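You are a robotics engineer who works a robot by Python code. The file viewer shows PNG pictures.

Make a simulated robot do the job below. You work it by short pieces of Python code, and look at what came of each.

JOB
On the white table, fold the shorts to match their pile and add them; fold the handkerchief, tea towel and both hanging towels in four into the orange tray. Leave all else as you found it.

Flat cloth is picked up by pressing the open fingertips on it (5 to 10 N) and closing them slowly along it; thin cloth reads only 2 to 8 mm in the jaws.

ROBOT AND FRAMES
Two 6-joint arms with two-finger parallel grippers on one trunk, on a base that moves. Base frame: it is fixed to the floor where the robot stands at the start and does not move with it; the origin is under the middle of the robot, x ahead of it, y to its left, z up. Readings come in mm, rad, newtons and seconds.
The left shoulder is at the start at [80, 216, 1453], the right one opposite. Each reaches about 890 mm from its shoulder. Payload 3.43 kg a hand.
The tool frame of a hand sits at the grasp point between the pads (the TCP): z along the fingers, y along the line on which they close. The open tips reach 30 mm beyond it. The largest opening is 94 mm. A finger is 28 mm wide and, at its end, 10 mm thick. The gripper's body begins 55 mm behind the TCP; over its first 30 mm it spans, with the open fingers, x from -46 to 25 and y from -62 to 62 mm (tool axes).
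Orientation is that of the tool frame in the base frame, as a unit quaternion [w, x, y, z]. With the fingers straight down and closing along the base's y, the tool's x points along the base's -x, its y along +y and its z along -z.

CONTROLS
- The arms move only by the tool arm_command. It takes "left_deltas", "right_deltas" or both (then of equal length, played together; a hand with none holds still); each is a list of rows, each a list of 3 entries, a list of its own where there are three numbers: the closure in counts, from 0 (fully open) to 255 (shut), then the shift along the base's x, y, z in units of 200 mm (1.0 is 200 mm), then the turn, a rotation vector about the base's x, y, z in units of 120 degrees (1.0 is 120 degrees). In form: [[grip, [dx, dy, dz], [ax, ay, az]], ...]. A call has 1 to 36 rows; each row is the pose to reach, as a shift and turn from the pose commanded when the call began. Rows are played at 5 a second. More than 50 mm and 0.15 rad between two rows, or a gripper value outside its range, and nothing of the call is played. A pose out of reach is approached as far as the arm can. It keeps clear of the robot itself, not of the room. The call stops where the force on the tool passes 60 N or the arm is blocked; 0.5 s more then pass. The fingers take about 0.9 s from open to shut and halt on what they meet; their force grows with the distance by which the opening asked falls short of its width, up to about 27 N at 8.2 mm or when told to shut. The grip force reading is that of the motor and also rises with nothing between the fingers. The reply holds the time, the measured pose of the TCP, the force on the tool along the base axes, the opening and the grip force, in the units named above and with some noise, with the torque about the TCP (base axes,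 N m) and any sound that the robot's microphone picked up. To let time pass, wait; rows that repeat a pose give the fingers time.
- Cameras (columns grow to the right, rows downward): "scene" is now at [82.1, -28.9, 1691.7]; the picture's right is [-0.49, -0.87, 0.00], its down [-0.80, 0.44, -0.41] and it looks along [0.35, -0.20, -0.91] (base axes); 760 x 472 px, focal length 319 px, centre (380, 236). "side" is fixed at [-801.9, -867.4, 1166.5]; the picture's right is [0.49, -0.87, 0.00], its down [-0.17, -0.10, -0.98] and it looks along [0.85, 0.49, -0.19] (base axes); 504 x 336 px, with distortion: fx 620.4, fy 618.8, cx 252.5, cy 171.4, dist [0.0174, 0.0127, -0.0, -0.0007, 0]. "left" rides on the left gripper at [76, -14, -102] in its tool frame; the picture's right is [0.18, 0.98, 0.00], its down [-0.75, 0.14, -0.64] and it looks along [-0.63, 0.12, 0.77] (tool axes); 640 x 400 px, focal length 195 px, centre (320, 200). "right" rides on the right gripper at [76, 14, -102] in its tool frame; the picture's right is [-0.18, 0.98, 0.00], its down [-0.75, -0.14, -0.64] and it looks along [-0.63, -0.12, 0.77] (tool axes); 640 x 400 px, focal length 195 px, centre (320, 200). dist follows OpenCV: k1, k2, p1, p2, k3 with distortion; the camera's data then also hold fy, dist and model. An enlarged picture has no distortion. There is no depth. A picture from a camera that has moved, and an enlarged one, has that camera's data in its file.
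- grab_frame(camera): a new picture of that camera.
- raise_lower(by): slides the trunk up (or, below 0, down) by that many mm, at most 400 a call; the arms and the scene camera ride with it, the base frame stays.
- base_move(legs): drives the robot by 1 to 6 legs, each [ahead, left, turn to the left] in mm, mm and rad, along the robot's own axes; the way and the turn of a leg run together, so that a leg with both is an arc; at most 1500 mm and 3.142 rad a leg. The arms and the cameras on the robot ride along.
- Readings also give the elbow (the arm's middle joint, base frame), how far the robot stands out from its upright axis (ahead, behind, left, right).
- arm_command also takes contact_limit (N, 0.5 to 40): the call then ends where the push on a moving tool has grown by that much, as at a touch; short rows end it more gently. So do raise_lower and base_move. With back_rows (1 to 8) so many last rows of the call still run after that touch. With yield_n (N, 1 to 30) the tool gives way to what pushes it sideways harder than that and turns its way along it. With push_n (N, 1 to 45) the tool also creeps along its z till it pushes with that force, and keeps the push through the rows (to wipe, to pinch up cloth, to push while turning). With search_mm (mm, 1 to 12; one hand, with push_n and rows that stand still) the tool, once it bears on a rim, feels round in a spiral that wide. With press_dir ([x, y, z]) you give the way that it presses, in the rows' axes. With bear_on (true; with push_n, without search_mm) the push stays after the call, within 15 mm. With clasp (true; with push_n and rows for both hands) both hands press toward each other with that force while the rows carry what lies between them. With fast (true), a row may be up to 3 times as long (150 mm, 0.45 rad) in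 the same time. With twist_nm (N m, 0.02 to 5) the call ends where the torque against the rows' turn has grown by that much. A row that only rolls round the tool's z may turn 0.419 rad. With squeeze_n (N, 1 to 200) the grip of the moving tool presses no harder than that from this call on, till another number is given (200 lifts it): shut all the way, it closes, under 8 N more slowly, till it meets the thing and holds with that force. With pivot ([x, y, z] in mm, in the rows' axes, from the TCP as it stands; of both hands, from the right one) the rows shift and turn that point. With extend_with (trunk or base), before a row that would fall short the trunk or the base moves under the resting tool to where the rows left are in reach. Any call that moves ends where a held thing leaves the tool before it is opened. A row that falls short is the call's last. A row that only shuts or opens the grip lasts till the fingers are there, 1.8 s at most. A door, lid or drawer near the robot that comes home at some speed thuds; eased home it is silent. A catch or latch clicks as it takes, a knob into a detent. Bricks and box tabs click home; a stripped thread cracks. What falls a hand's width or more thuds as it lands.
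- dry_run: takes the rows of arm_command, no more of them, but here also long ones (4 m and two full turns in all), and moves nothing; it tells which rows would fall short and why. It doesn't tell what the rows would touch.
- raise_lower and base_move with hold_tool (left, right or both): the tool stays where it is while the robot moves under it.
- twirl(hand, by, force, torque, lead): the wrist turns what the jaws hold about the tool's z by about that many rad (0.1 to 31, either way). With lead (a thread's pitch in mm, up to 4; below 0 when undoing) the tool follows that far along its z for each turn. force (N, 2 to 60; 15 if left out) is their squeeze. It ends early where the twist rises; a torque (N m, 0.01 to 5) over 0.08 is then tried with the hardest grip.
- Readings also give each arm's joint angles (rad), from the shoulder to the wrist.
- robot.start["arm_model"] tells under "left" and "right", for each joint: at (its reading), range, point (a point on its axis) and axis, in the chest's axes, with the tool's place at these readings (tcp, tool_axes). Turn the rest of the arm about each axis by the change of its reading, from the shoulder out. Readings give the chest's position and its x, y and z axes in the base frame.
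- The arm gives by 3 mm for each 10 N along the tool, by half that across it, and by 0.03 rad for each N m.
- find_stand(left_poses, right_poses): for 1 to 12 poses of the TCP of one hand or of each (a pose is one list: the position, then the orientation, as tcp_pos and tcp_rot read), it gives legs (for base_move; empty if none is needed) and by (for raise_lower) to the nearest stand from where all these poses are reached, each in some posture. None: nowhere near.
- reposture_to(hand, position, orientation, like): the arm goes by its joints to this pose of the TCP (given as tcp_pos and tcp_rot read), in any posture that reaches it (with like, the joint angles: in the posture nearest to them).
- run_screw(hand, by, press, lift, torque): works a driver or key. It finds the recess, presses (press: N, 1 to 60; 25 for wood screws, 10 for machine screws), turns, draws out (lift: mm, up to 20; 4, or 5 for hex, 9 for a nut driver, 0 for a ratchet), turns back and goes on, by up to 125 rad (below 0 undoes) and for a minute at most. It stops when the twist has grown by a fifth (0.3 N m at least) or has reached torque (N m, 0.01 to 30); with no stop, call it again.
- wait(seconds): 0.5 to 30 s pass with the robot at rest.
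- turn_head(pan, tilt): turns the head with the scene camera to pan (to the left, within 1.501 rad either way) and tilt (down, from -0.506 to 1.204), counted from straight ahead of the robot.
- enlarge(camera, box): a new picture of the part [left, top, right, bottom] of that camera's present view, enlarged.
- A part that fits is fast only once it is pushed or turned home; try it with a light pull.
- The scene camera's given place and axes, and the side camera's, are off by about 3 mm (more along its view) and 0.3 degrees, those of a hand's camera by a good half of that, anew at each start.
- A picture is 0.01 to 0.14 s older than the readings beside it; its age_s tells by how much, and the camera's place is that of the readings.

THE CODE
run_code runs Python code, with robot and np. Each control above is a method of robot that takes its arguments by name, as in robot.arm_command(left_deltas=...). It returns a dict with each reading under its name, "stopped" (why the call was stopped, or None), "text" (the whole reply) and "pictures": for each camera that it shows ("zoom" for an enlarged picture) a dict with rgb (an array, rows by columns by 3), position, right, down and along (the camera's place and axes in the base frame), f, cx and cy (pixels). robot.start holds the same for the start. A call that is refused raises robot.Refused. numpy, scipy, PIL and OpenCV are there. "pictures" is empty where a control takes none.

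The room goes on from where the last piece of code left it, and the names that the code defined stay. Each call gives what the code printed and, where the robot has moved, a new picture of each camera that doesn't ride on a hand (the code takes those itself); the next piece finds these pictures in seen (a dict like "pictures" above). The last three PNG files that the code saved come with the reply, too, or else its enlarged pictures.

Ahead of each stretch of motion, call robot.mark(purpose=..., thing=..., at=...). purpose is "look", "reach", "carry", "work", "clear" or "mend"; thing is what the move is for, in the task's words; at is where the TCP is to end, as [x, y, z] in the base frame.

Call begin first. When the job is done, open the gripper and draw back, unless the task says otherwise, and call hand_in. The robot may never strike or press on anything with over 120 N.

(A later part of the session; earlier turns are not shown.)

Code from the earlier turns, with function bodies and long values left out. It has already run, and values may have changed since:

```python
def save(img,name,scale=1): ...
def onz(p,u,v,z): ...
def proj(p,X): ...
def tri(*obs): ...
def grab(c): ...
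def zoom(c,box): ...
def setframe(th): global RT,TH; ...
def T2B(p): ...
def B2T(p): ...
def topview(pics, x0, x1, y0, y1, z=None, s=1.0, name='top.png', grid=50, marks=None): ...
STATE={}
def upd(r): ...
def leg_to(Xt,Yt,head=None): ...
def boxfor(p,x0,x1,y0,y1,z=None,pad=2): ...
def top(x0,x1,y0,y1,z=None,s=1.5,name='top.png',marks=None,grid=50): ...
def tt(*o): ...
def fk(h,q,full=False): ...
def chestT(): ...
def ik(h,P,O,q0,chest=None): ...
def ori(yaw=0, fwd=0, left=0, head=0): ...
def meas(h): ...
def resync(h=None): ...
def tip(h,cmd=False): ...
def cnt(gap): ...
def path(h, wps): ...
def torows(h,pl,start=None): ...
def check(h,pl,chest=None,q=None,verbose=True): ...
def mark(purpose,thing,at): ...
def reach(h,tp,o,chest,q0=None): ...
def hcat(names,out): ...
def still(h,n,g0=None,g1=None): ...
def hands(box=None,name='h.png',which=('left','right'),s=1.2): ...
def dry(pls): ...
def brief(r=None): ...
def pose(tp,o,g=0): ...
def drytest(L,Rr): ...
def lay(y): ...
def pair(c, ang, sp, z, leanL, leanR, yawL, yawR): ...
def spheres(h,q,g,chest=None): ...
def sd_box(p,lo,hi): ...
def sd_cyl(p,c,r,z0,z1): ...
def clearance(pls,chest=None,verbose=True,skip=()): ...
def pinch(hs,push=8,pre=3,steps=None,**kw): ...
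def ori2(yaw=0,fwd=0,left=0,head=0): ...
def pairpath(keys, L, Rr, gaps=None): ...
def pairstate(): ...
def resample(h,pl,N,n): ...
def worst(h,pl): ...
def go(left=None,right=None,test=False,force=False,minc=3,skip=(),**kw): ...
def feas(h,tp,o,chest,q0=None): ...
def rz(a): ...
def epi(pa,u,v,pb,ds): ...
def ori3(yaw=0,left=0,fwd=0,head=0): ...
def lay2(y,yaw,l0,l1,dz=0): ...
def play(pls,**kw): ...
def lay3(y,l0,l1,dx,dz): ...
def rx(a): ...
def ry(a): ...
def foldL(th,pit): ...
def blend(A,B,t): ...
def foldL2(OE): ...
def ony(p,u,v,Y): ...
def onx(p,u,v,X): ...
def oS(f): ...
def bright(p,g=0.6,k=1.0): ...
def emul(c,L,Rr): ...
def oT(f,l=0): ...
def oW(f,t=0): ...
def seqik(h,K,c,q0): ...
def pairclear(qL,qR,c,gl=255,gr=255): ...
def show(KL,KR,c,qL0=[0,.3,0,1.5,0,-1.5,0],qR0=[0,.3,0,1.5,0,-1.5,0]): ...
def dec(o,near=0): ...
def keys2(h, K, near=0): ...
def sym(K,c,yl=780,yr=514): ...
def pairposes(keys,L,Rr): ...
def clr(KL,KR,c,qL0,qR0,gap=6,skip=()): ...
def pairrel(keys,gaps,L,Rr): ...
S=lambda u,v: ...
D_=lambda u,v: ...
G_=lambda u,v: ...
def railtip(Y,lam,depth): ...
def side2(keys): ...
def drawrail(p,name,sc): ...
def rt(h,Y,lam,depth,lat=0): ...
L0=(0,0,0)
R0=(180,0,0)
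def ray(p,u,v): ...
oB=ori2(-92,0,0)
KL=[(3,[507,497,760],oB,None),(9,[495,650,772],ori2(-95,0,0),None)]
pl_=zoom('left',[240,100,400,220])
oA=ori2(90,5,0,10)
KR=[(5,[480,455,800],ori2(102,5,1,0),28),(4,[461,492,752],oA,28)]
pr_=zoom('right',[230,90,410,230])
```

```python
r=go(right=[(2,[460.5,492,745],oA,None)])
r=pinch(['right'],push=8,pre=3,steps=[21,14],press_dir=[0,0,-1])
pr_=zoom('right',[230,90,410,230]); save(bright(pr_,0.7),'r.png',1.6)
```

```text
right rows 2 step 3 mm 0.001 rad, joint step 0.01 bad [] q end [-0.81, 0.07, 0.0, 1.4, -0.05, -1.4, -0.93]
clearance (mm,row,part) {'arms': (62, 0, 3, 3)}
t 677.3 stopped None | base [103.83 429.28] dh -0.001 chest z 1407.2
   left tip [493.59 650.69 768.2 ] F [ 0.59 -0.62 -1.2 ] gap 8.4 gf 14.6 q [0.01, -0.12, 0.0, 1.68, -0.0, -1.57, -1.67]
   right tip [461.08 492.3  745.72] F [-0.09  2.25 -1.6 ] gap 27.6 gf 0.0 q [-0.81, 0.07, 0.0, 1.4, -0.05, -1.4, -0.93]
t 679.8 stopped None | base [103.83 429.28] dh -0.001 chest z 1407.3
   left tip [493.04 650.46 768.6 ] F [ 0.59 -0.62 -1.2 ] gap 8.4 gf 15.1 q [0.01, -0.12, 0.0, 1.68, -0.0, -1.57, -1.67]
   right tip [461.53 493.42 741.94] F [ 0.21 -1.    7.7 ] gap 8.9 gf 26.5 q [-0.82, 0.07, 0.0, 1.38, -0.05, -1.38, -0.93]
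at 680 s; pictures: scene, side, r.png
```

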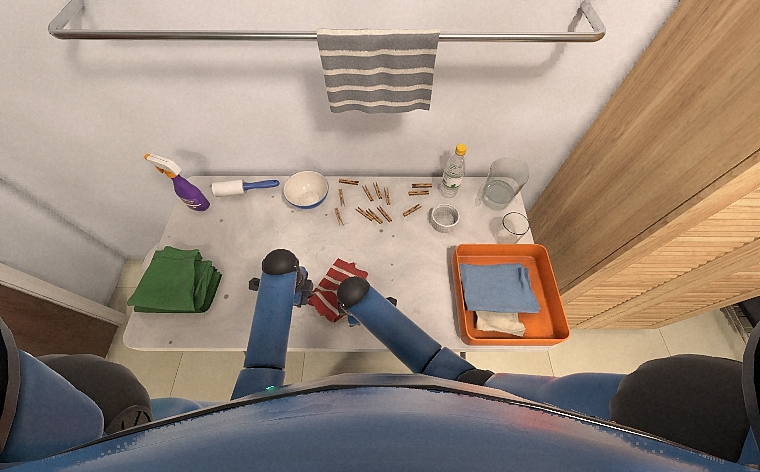

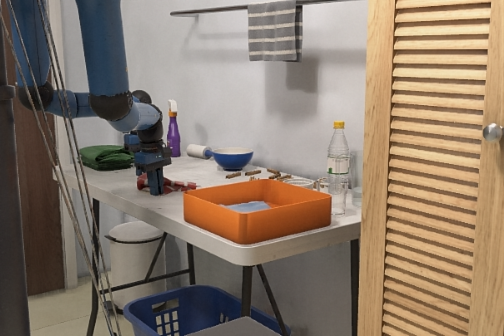

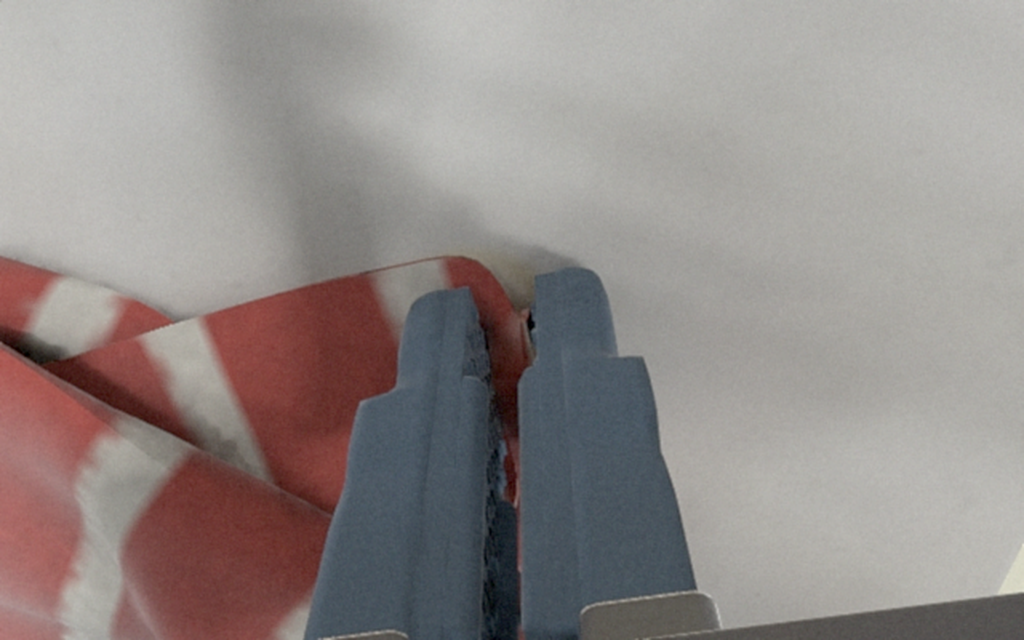

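```python
mark('mend','red hanging towel',[650,545,965])
KL=[(4,[492,640,800],ori2(-93,2,0),None),(6,[535,595,880],ori2(-90,12,0),None),(6,[620,555,945],ori2(-90,28,0),None),(3,[672,540,945],ori2(-90,33,0),None)]
KR=[(4,[475,450,790],ori2(95,4,0),None),(6,[532,384,880],ori2(90,12,0),None),(6,[620,339,945],ori2(90,28,0),None),(3,[672,323,945],ori2(90,33,0),None)]
r=go(left=KL,right=KR)
o=hands([170,20,470,260],'h.png')
pd=zoom('side',[150,90,310,220]); save(bright(pd,0.8),'d.png',2)
ps=zoom('scene',[310,190,450,280]); save(bright(ps,0.8),'s.png',1.4)
```

```text
left rows 19 step 20 mm 0.047 rad, joint step 0.05 bad [] q end [-0.29, 0.1, 0.0, 1.88, -0.16, -1.42, -1.3]
right rows 19 step 22 mm 0.047 rad, joint step 0.07 bad [] q end [-0.29, 0.1, 0.0, 1.88, -0.16, -1.42, -1.31]
clearance (mm,row,part) {'arms': (69, 0, 3, 3)}
t 684.8 stopped None | base [103.83 429.28] dh -0.001 chest z 1407.2
   left tip [671.83 539.67 945.73] F [ 1.46 -1.12  0.4 ] gap 8.4 gf 14.7 q [-0.29, 0.09, 0.0, 1.89, -0.16, -1.42, -1.29]
   right tip [670.78 321.52 939.83] F [ 0.64  1.8  -1.3 ] gap 7.9 gf 24.9 q [-0.29, 0.09, 0.0, 1.87, -0.16, -1.42, -1.31]
at 687 s; pictures: scene, side, h.png, d.png, s.png
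```

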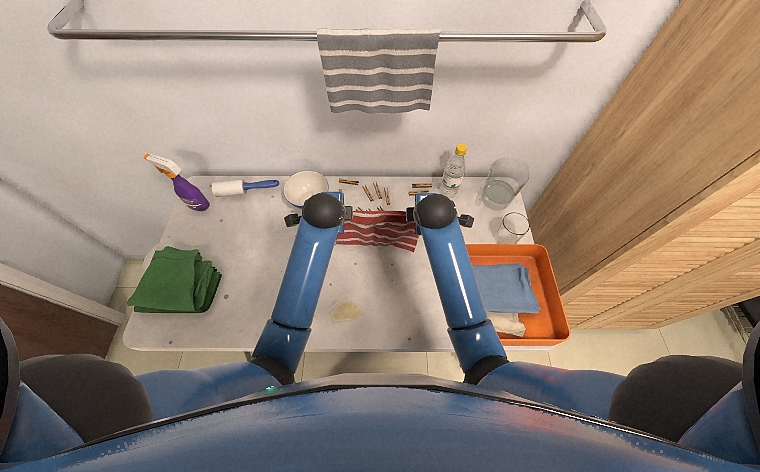

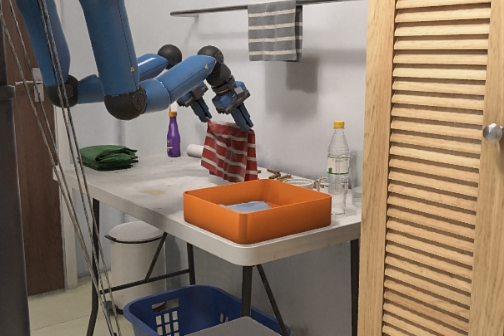

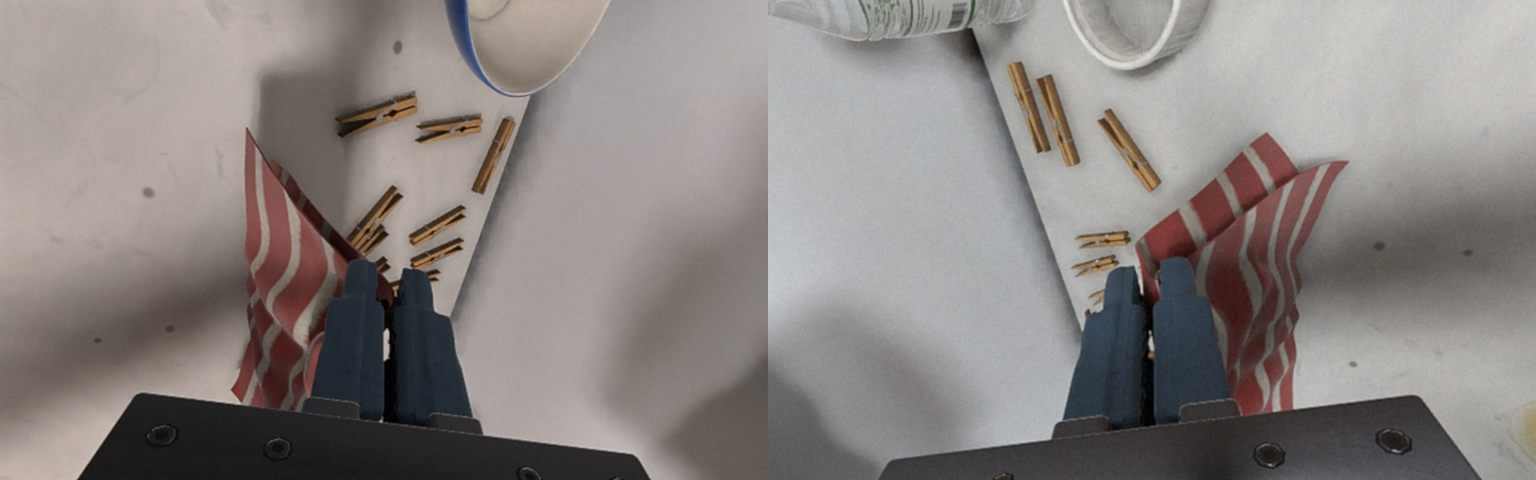

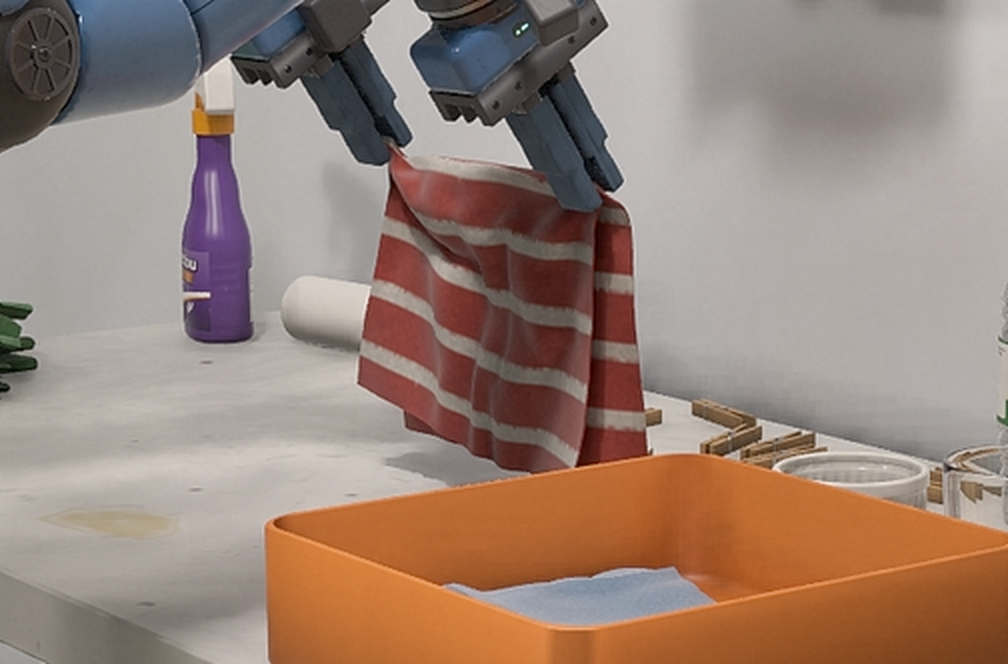

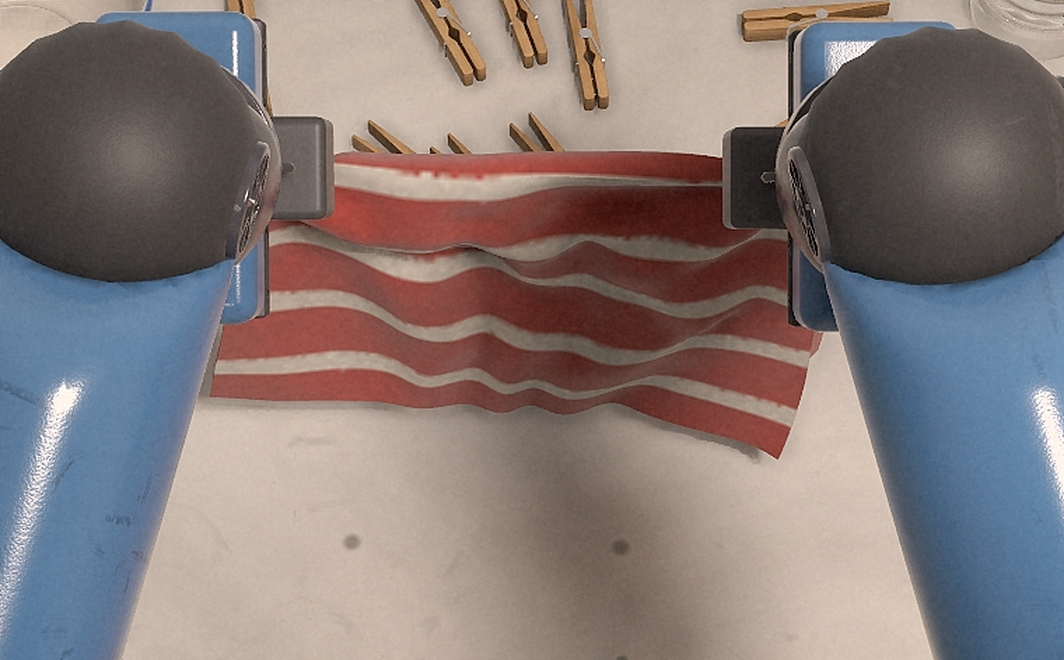

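```python
L_=lambda u,v:(o['left'],u/1.2,v/1.2); R_=lambda u,v:(o['right'],(u-768)/1.2,v/1.2); D_=lambda u,v:(pd,u/2,v/2); S_=lambda u,v:(ps,u/1.4,v/1.4)
print('front-left',tt(L_(247,128),D_(358,385),S_(211,397)))
print('back-left',tt(L_(271,160),D_(406,428)))
print('front-right',tt(R_(1350,161),S_(779,459)),tt(R_(1350,161),L_(231,390)))
print('back-right',tt(R_(1268,133),S_(824,340)))
for z in (750,760,770): print(z,B2T(onz(*R_(1268,133),z)))
pl_=zoom('left',[220,60,400,260]); save(bright(pl_,0.7),'l.png',1.4)
pr_=zoom('right',[280,60,460,260]); save(bright(pr_,0.7),'r.png',1.4); hcat(['l.png','r.png'],'h.png')
```

```text
front-left (array([666.11, 562.76, 793.86]), [4.0, 0.5, 4.4])
back-left (array([690.84, 539.42, 768.7 ]), [3.4, 3.4])
front-right (array([638.29, 325.29, 775.32]), [3.0, 3.0]) (array([647.15, 327.17, 764.96]), [9.2, 9.2])
back-right (array([684.54, 304.64, 790.51]), [4.9, 4.9])
750 [694.66 310.81 750.  ]
760 [691.04 308.64 760.  ]
770 [687.41 306.47 770.  ]
at 687 s; pictures: h.png
```

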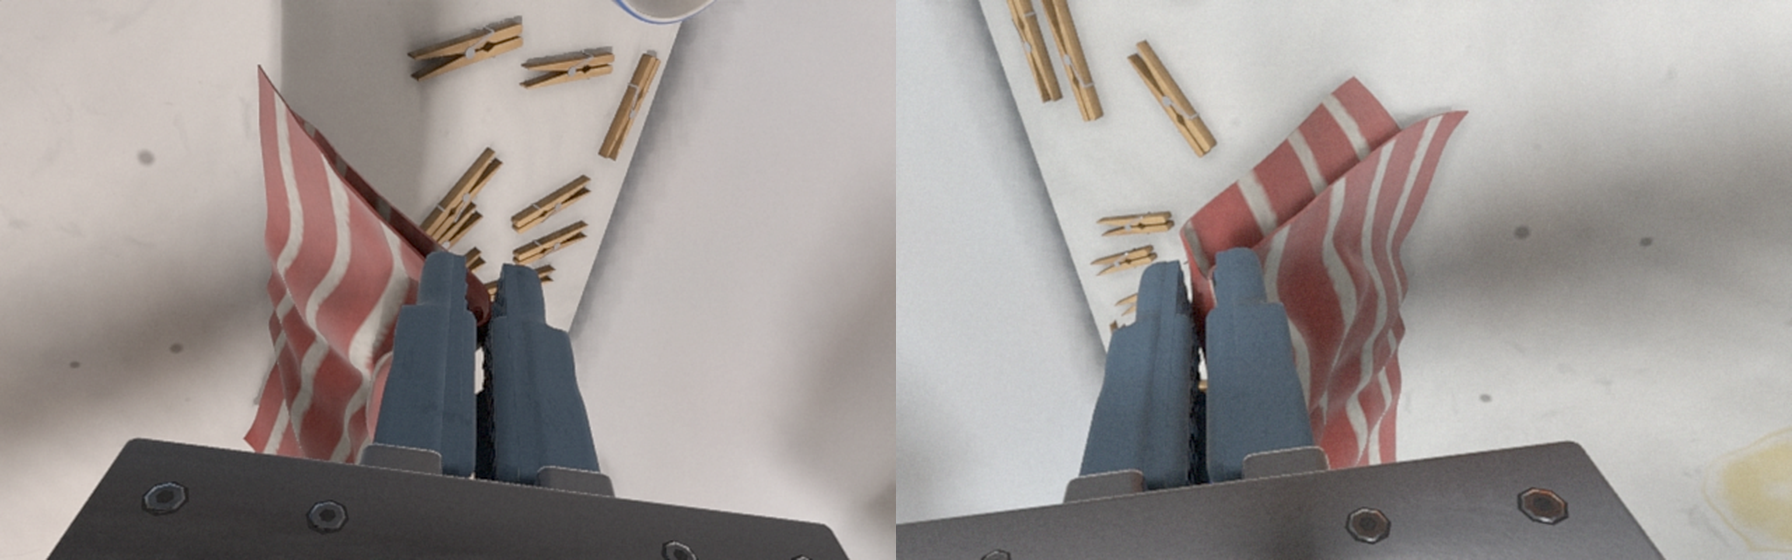

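```python
s0=pairstate()+[33]; s0[3]=943; print(s0)
mark('mend','red hanging towel',[500,578,780])
keys=[s0,(3,680,430,914,81,219,37),(3,650,435,894,78,219,40),(4,585,448,854,78,219,42),(4,530,460,800,78,219,43),(3,495,468,757,78,219,43)]
pp=pairpath(keys,L0,R0)
r=go(left=pp['left'],right=pp['right'])
o=hands([220,90,440,250],'h.png')
zz=top(420,760,270,640,z=745,s=2.2,name='top.png')
```

```text
[0, np.float64(671.304474614451), np.float64(430.5936884593372), 943, np.float64(89.72519441332801), np.float64(218.15586207137918), 33]
left rows 17 step 21 mm 0.077 rad, joint step 0.09 bad [] q end [-0.22, -0.41, 0.0, 1.67, -0.01, -0.51, -1.55]
right rows 17 step 21 mm 0.074 rad, joint step 0.10 bad [] q end [-0.93, -0.31, 0.0, 1.6, -0.78, -1.08, -0.13]
clearance (mm,row,part) {'arms': (125, 16, 3, 3)}
t 690.6 stopped None | base [103.83 429.28] dh -0.001 chest z 1407.3
   left tip [517.14 575.13 756.66] F [2.69 0.83 0.7 ] gap 8.4 gf 15.3 q [-0.21, -0.41, 0.0, 1.67, 0.0, -0.51, -1.57]
   right tip [472.04 360.99 756.53] F [ 0.37 -0.6   0.  ] gap 7.9 gf 24.8 q [-0.93, -0.3, 0.0, 1.6, -0.78, -1.07, -0.13]
at 691 s; pictures: scene, side, h.png, top.png
```

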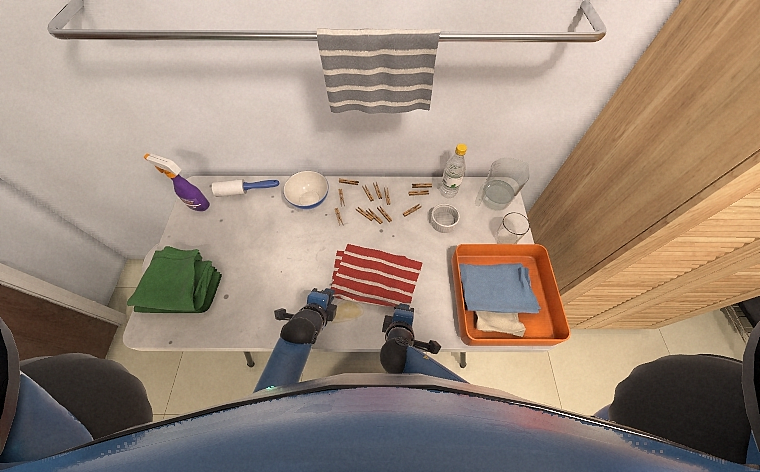

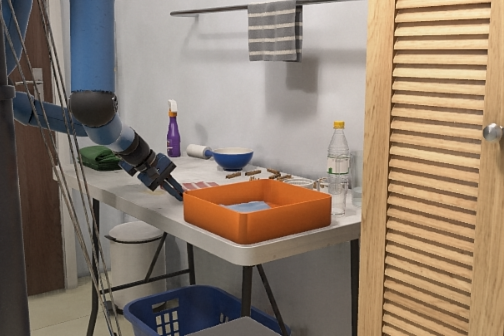

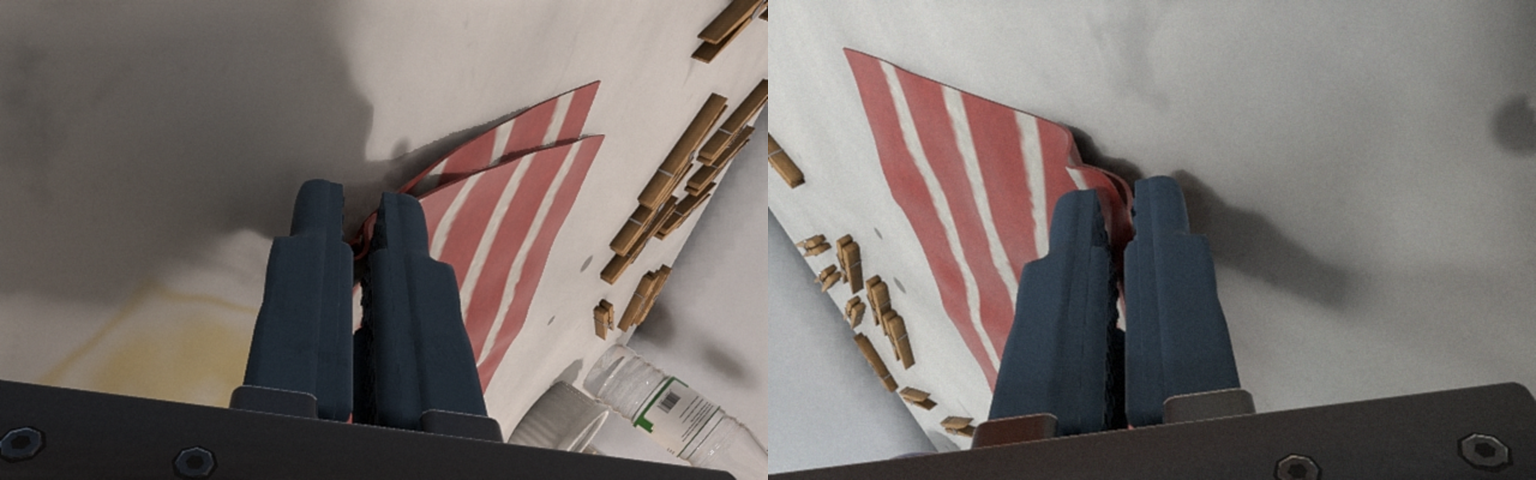

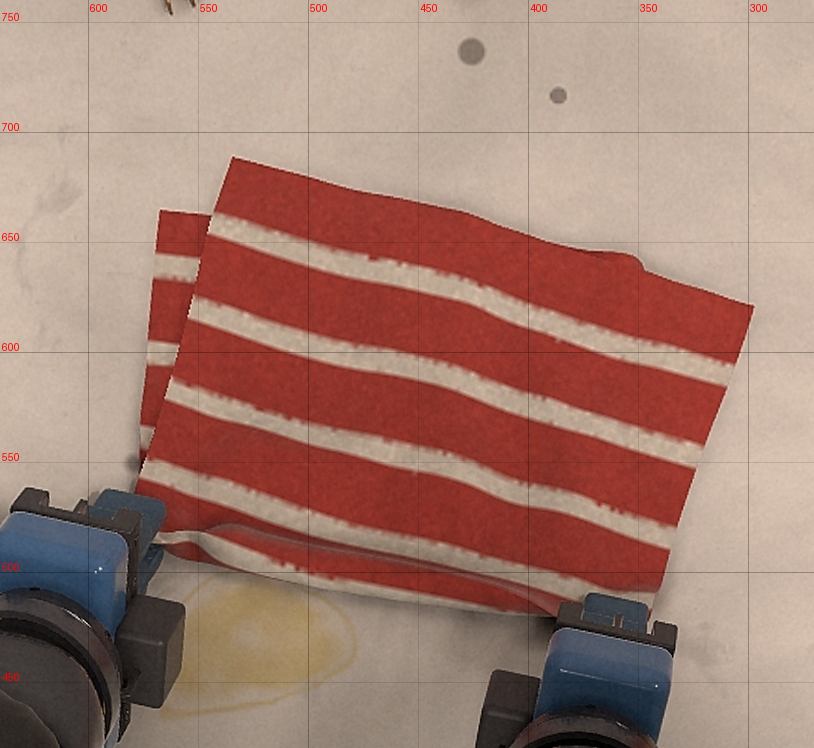

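```python
mark('mend','red hanging towel',[674,508,773])
hd=-12; u=np.array([np.cos(np.radians(hd)),np.sin(np.radians(hd)),0]); p0=tip('left'); p0[2]=0
KL=[(3,p0-7*u+[0,0,753],ori2(-90,35,0,hd),18),(3,p0-20*u+[0,0,750],ori2(-90,22,0,hd),22),(2,p0-32*u+[0,0,753],ori2(-90,12,0,hd),24),(3,p0-25*u+[0,0,790],ori2(-80,8,0,hd),26),
    (7,[655,520,785],ori2(-8,3,0,hd),28),(3,[675,508,756],ori2(0,0,0,-14),28)]
r=go(left=KL)
pl_=zoom('left',[200,80,440,260]); save(bright(pl_,0.7),'l.png',1.4)
zz=top(420,760,270,640,z=745,s=2.2,name='top.png')
```

```text
left rows 27 step 26 mm 0.140 rad, joint step 0.15 bad [] q end [-0.28, 0.54, 0.0, 0.75, -0.0, -1.29, 0.03]
clearance (mm,row,part) {'arms': (99, 16, 3, 3), 'l:table': (24, 3, 5)}
t 696.6 stopped None | base [103.83 429.28] dh -0.001 chest z 1407.2
   left tip [676.18 507.92 756.3 ] F [-0.71  0.13  0.  ] gap 26.4 gf 0.0 q [-0.27, 0.54, 0.0, 0.75, 0.0, -1.29, 0.04]
   right tip [472.58 361.01 756.73] F [ 0.32 -0.74  0.1 ] gap 7.9 gf 24.9 q [-0.93, -0.3, 0.0, 1.6, -0.78, -1.07, -0.13]
at 697 s; pictures: scene, side, l.png, top.png
```

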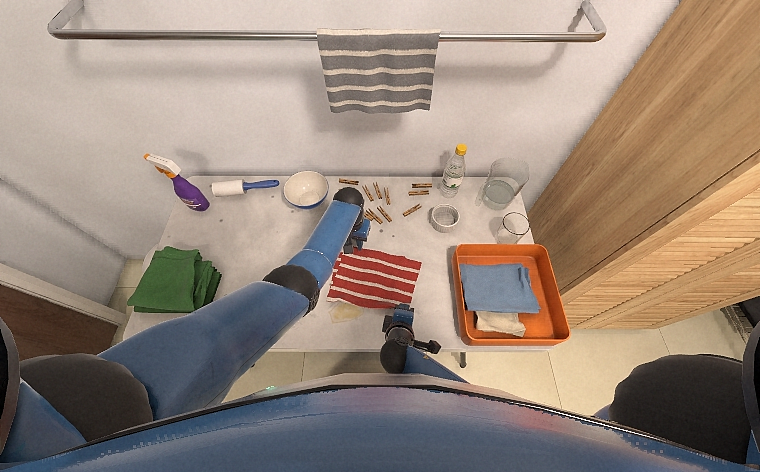

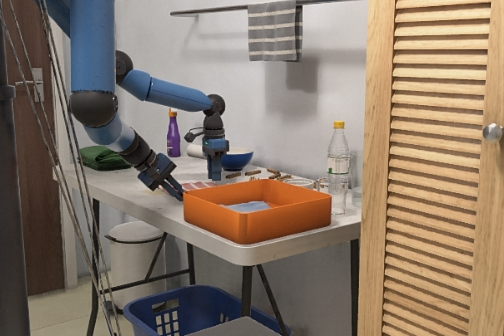

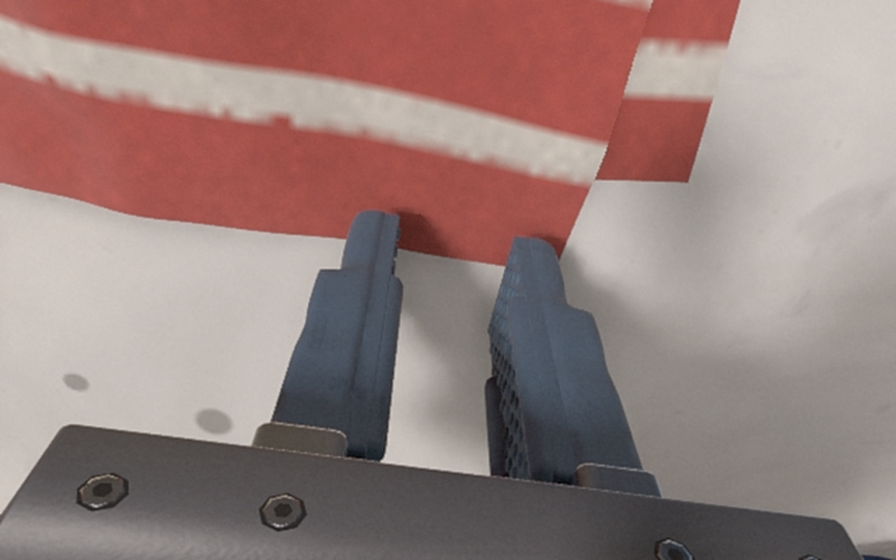

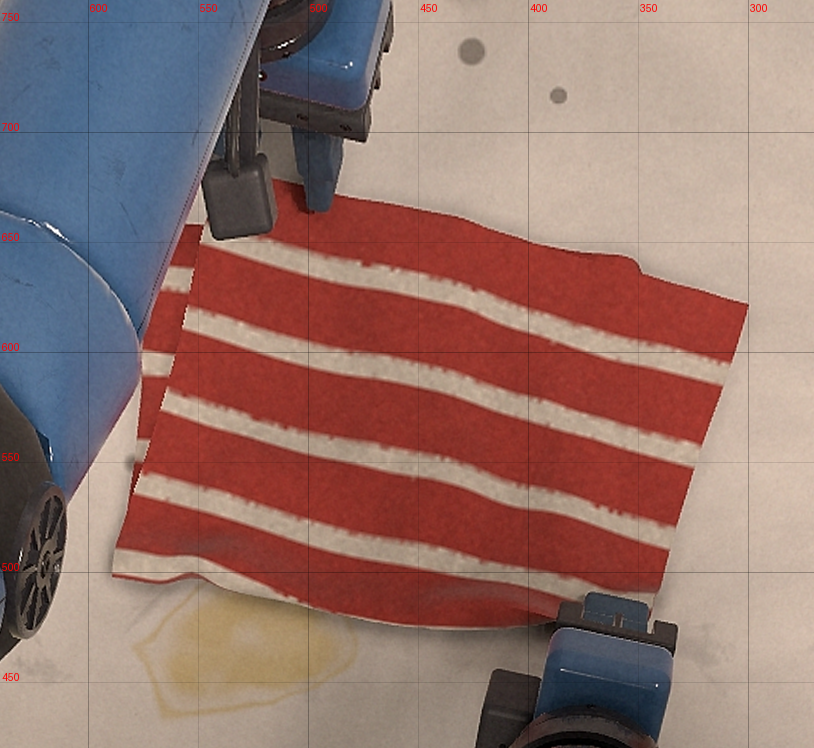

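```python
oC=ori2(0,0,0,-14)
r=go(left=[(3,[673,509,743],oC,28)])
r=pinch(['left'],push=7,pre=3,steps=[21,14],press_dir=[0,0,-1])
if STATE['left_finger_gap']>1.5:
    r=go(left=[(3,[669,514,762],ori2(0,0,0,-12),None),(4,[655,533,753],ori2(0,0,0,-6),None)])
pl_=zoom('left',[200,80,440,260]); save(bright(pl_,0.7),'l.png',1.4)
zz=top(420,760,270,640,z=745,s=2.2,name='top.png')
```

```text
left rows 3 step 5 mm 0.003 rad, joint step 0.03 bad [] q end [-0.28, 0.55, 0.0, 0.68, -0.0, -1.23, 0.03]
clearance (mm,row,part) {'arms': (149, 2, 4, 3)}
t 697.5 stopped None | base [103.83 429.28] dh -0.001 chest z 1407.3
   left tip [672.27 509.18 742.4 ] F [ 0.46 -0.56  3.2 ] gap 26.4 gf 0.1 q [-0.27, 0.55, 0.0, 0.68, 0.0, -1.24, 0.02]
   right tip [472.4  360.93 756.83] F [ 0.26 -0.87  0.  ] gap 7.9 gf 25.1 q [-0.93, -0.3, 0.0, 1.6, -0.78, -1.07, -0.13]
t 700.2 stopped None | base [103.83 429.28] dh -0.001 chest z 1407.3
   left tip [672.91 508.7  741.9 ] F [-0.13 -2.23  7.9 ] gap 0.0 gf 21.5 q [-0.27, 0.56, 0.0, 0.66, 0.0, -1.22, 0.02]
   right tip [471.81 360.78 757.03] F [ 0.55 -0.53  0.  ] gap 7.9 gf 25.0 q [-0.93, -0.3, 0.0, 1.6, -0.78, -1.07, -0.13]
at 700 s; pictures: scene, side, l.png, top.png
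```

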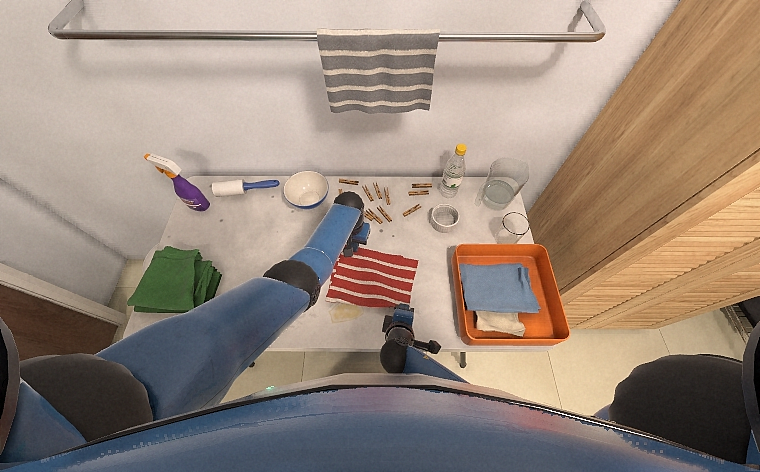

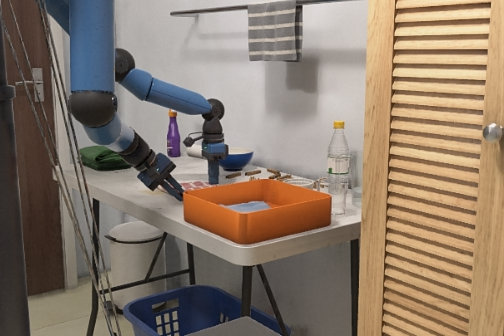

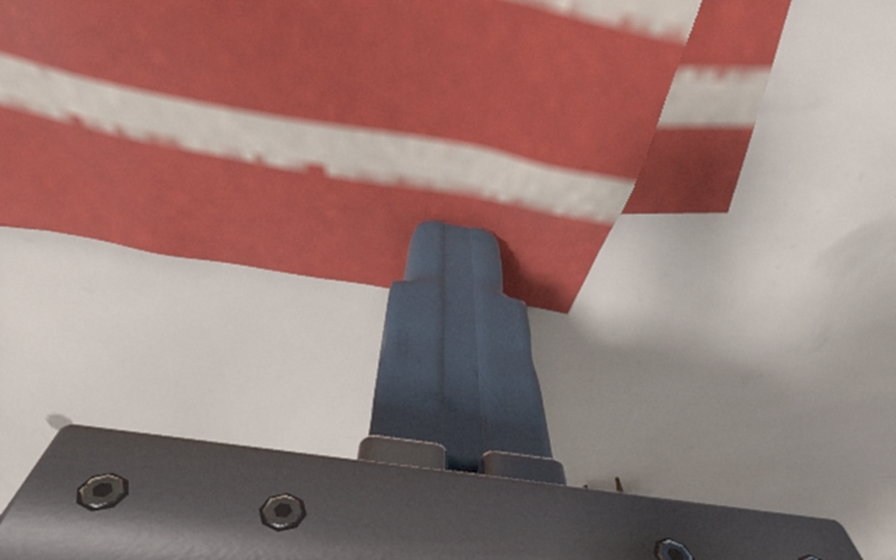

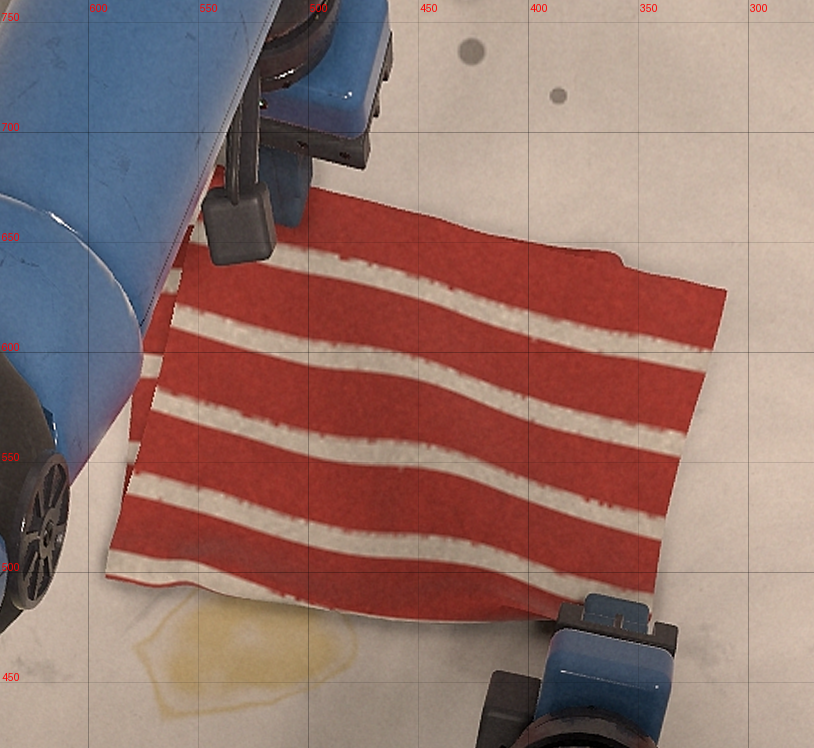

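```python
for nm,(u,v) in (('TL',(568,314)),('BL',(729,212)),('cross',(622,213)),('hem',(390,288)),('hem2',(0,227))):
    print(nm,B2T(onz(pl_,u/1.4,v/1.4,742)))
oC=ori2(0,0,0,-12)
r=go(left=[(2,[672.5,508.5,751],oC,20),(3,[671,505,749],oC,48)])
pl_=zoom('left',[200,80,440,260]); save(bright(pl_,0.7),'l.png',1.4)
topview([pl_],620,720,440,600,z=742,s=5,name='t.png',grid=10)
```

```text
TL [687.2  540.41 742.  ]
BL [661.01 575.78 742.  ]
cross [659.7  551.15 742.  ]
hem [676.41 494.98 742.  ]
hem2 [653.95 405.2  742.  ]
left rows 5 step 6 mm 0.020 rad, joint step 0.04 bad [] q end [-0.28, 0.54, 0.0, 0.72, -0.0, -1.26, 0.07]
clearance (mm,row,part) {'arms': (145, 4, 4, 3)}
t 701.5 stopped None | base [103.83 429.28] dh -0.001 chest z 1407.2
   left tip [669.95 505.27 746.4 ] F [ 1.2   2.04 -0.1 ] gap 48.0 gf 0.1 q [-0.28, 0.53, 0.0, 0.73, -0.0, -1.26, 0.08]
   right tip [472.4  360.93 756.83] F [ 0.56 -0.3  -0.6 ] gap 7.9 gf 24.5 q [-0.93, -0.3, 0.0, 1.6, -0.78, -1.07, -0.13]
at 702 s; pictures: scene, side, l.png, t.png
```

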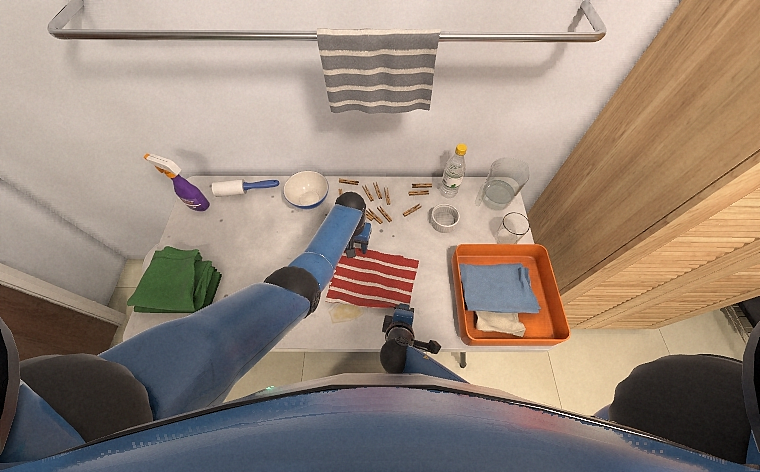

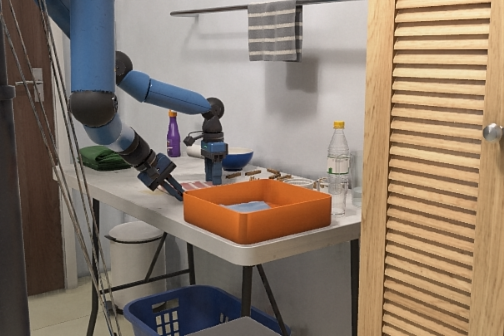

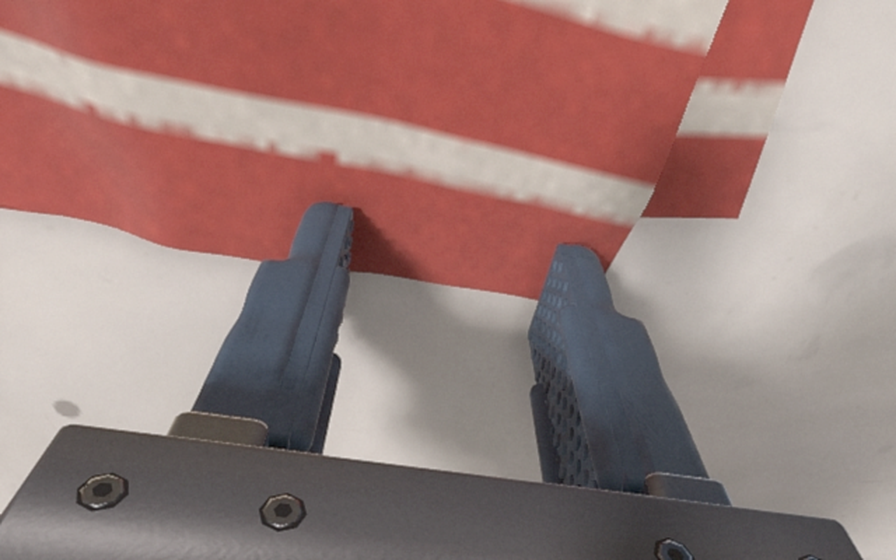

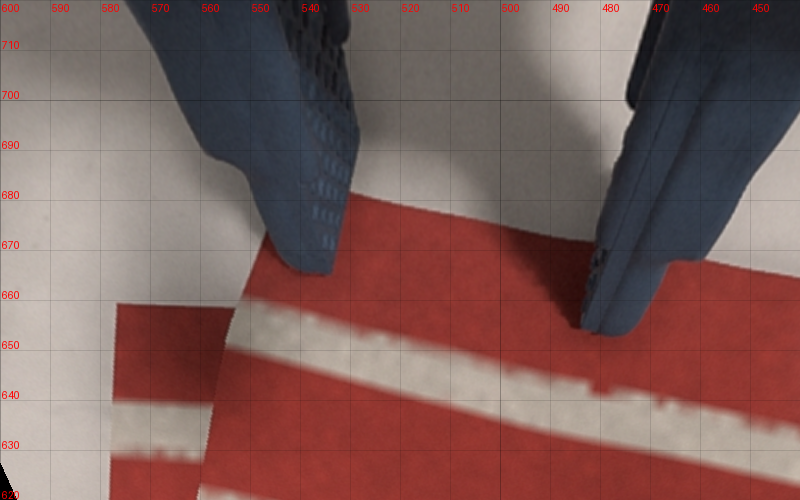

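```python
P0=np.array([671.5,504.5,743.]); v=np.array([np.sin(np.radians(12)),np.cos(np.radians(12)),0])
rows=[]
for g in (48,48,48): rows.append((P0-30*oC[:,2],oC,cnt(g)))
for g in (42,36,30,24,18,12):
    rows.append((P0-v*(48-g)/2*0.85-30*oC[:,2],oC,cnt(g)))
rows+= [(P0-v*17-30*oC[:,2],oC,255)]*3
r=play({'left':rows},push_n=8,press_dir=[0,0,-1]); brief(r)
pl_=zoom('left',[200,80,440,260]); save(bright(pl_,0.7),'l.png',1.4)
```

```text
t 704.1 stopped None | base [103.79 429.37] dh -0.001 chest z 1407.3
   left tip [670.31 488.34 742.1 ] F [1.05 4.15 7.4 ] gap 9.4 gf 26.9 q [-0.31, 0.57, 0.0, 0.65, 0.0, -1.21, 0.1]
   right tip [472.   361.08 757.03] F [ 1.37  0.37 -1.8 ] gap 7.9 gf 24.5 q [-0.93, -0.3, 0.0, 1.6, -0.78, -1.07, -0.13]
at 704 s; pictures: scene, side, l.png
```

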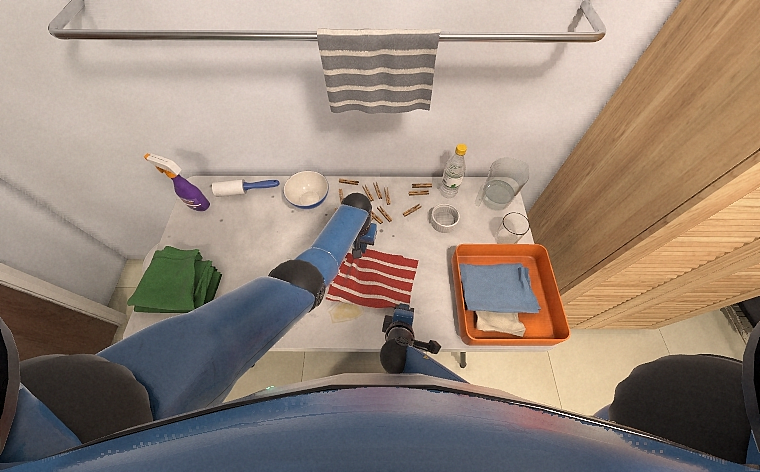

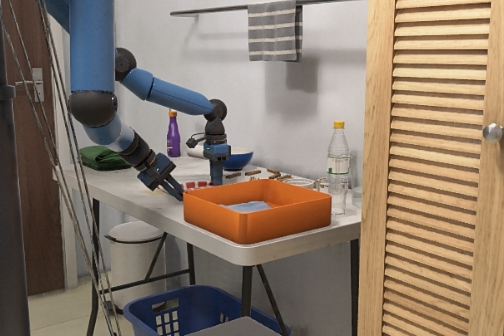

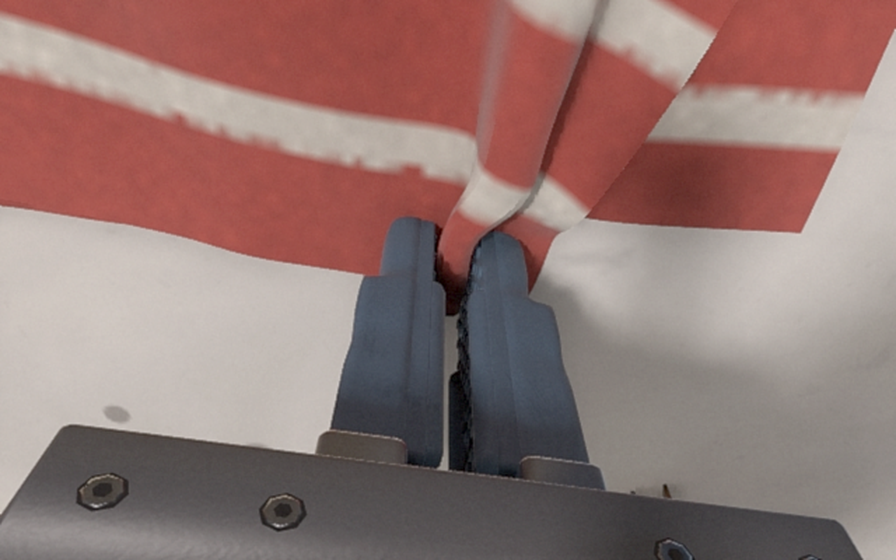

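```python
mark('mend','red hanging towel',[659,523,780])
KL=[(4,[645,490,800],ori2(0,4,0,-11),None),(4,[622,512,825],ori2(0,6,0,-5),None),(4,[646,523,785],ori2(0,2,0,-2),None),(3,[659,524,750],ori2(0,0,0,-2),None)]
r=go(left=KL)
pl_=zoom('left',[140,20,500,260]); save(bright(pl_,0.7),'l.png',1.4)
zz=top(420,760,270,640,z=745,s=2.2,name='top.png')
```

```text
left rows 15 step 19 mm 0.028 rad, joint step 0.20 bad [] q end [-0.25, 0.46, 0.0, 0.86, -0.0, -1.32, 0.22]
clearance (mm,row,part) {'arms': (121, 4, 4, 3)}
t 708.3 stopped None | base [103.83 429.28] dh -0.001 chest z 1407.2
   left tip [657.98 523.34 745.4 ] F [-1.48 -0.09 -0.1 ] gap 9.4 gf 26.1 q [-0.26, 0.46, 0.0, 0.85, -0.01, -1.31, 0.23]
   right tip [472.45 361.06 756.83] F [-0.18  0.68 -0.6 ] gap 7.9 gf 24.7 q [-0.93, -0.3, 0.0, 1.6, -0.78, -1.07, -0.13]
at 708 s; pictures: scene, side, l.png, top.png
```

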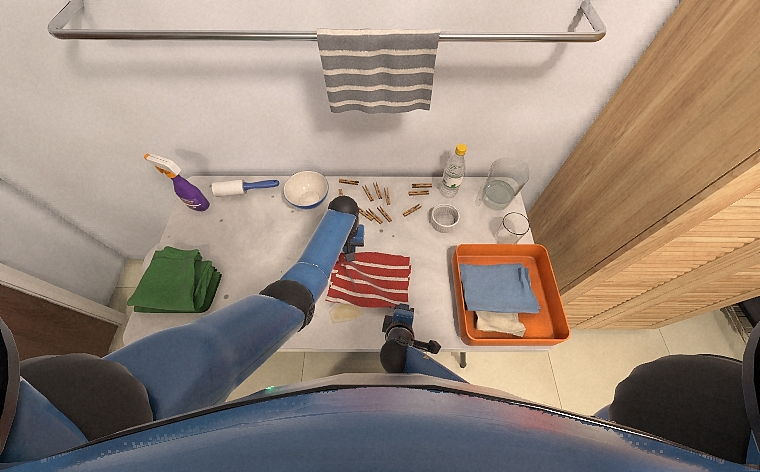

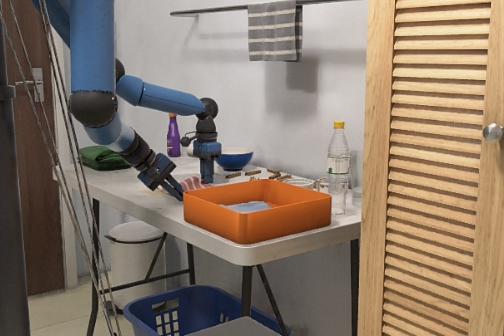

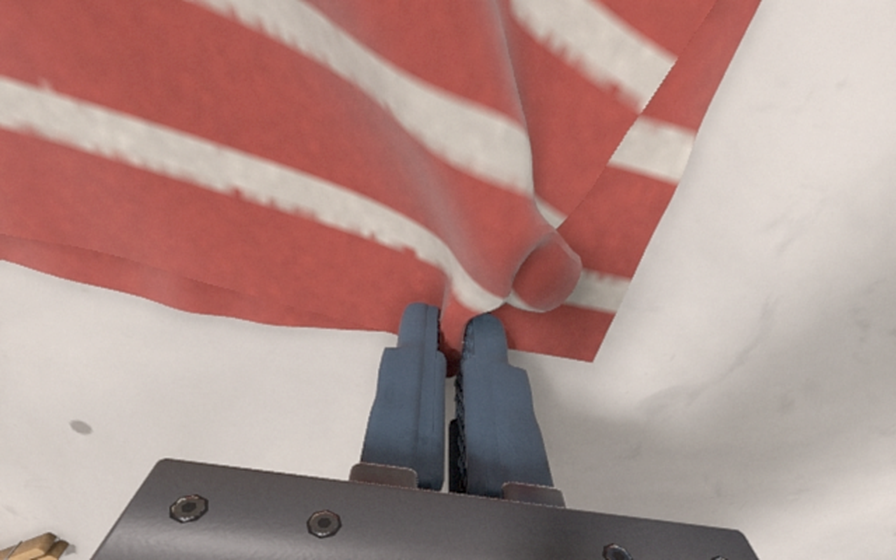

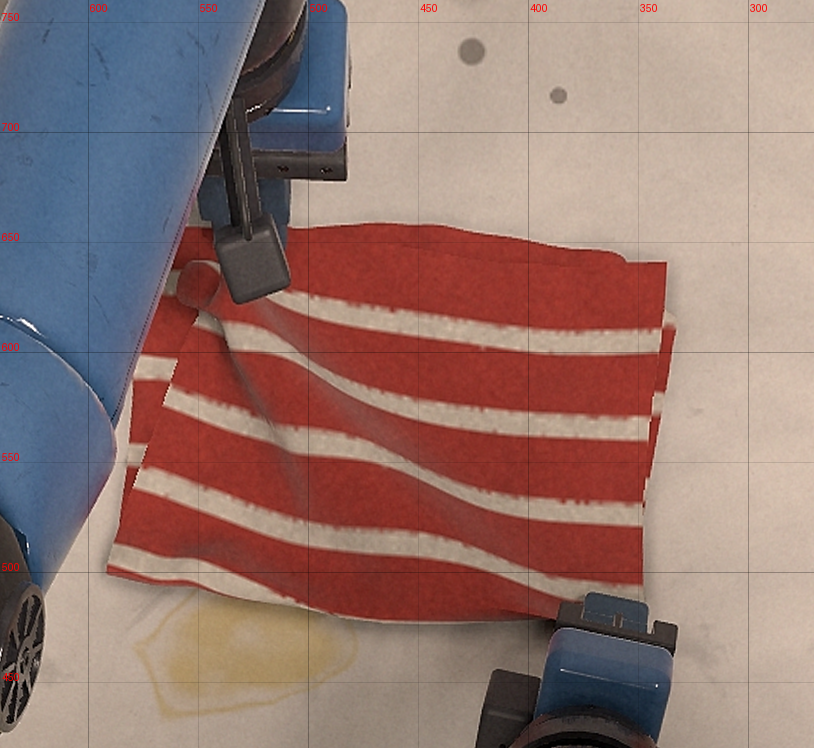

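```python
mark('clear','red hanging towel',[600,560,850])
o2=ori2(0,0,0,-2)
KL=[(2,[658.5,527,745],o2,16),(5,[662,546,745],o2,50),(2,[662,556,752],o2,52),(4,[625,575,815],ori2(0,4,0,-6),58),(3,[550,575,830],ori2(0,8,0,-8),66)]
p0=tip('right'); p0[2]=0
KR=[(3,p0-6*u_+[0,0,753],ori2(90,35,0,-12),18) for u_ in [np.array([.978,-.208,0])]]
u_=np.array([.978,-.208,0])
KR+=[(3,p0-18*u_+[0,0,750],ori2(90,22,0,-12),22),(2,p0-32*u_+[0,0,752],ori2(90,11,0,-12),24),(3,p0-28*u_+[0,0,790],ori2(98,6,0,-12),30),(5,[520,320,835],ori2(130,2,0,-12),55)]
r=go(left=KL,right=KR)
o=hands([120,20,520,270],'h.png')
zz=top(420,760,270,640,z=745,s=2.2,name='top.png')
```

```text
left rows 16 step 31 mm 0.026 rad, joint step 0.16 bad [] q end [-0.2, -0.04, 0.0, 1.79, -0.01, -1.61, 0.06]
right rows 16 step 28 mm 0.113 rad, joint step 0.18 bad [] q end [-0.31, -0.03, 0.0, 1.8, -0.02, -1.74, -1.75]
clearance (mm,row,part) {'arms': (120, 14, 3, 3), 'r:table': (24, 2, 5)}
t 712.4 stopped None | base [103.83 429.28] dh -0.001 chest z 1407.2
   left tip [550.17 575.34 830.07] F [-0.8  -1.43 -1.6 ] gap 66.5 gf 0.1 q [-0.2, -0.04, 0.0, 1.78, -0.01, -1.62, 0.06]
   right tip [519.93 319.7  834.92] F [ 0.2   3.35 -0.6 ] gap 55.0 gf 0.2 q [-0.31, -0.03, 0.0, 1.8, -0.02, -1.74, -1.76]
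at 712 s; pictures: scene, side, h.png, top.png
```

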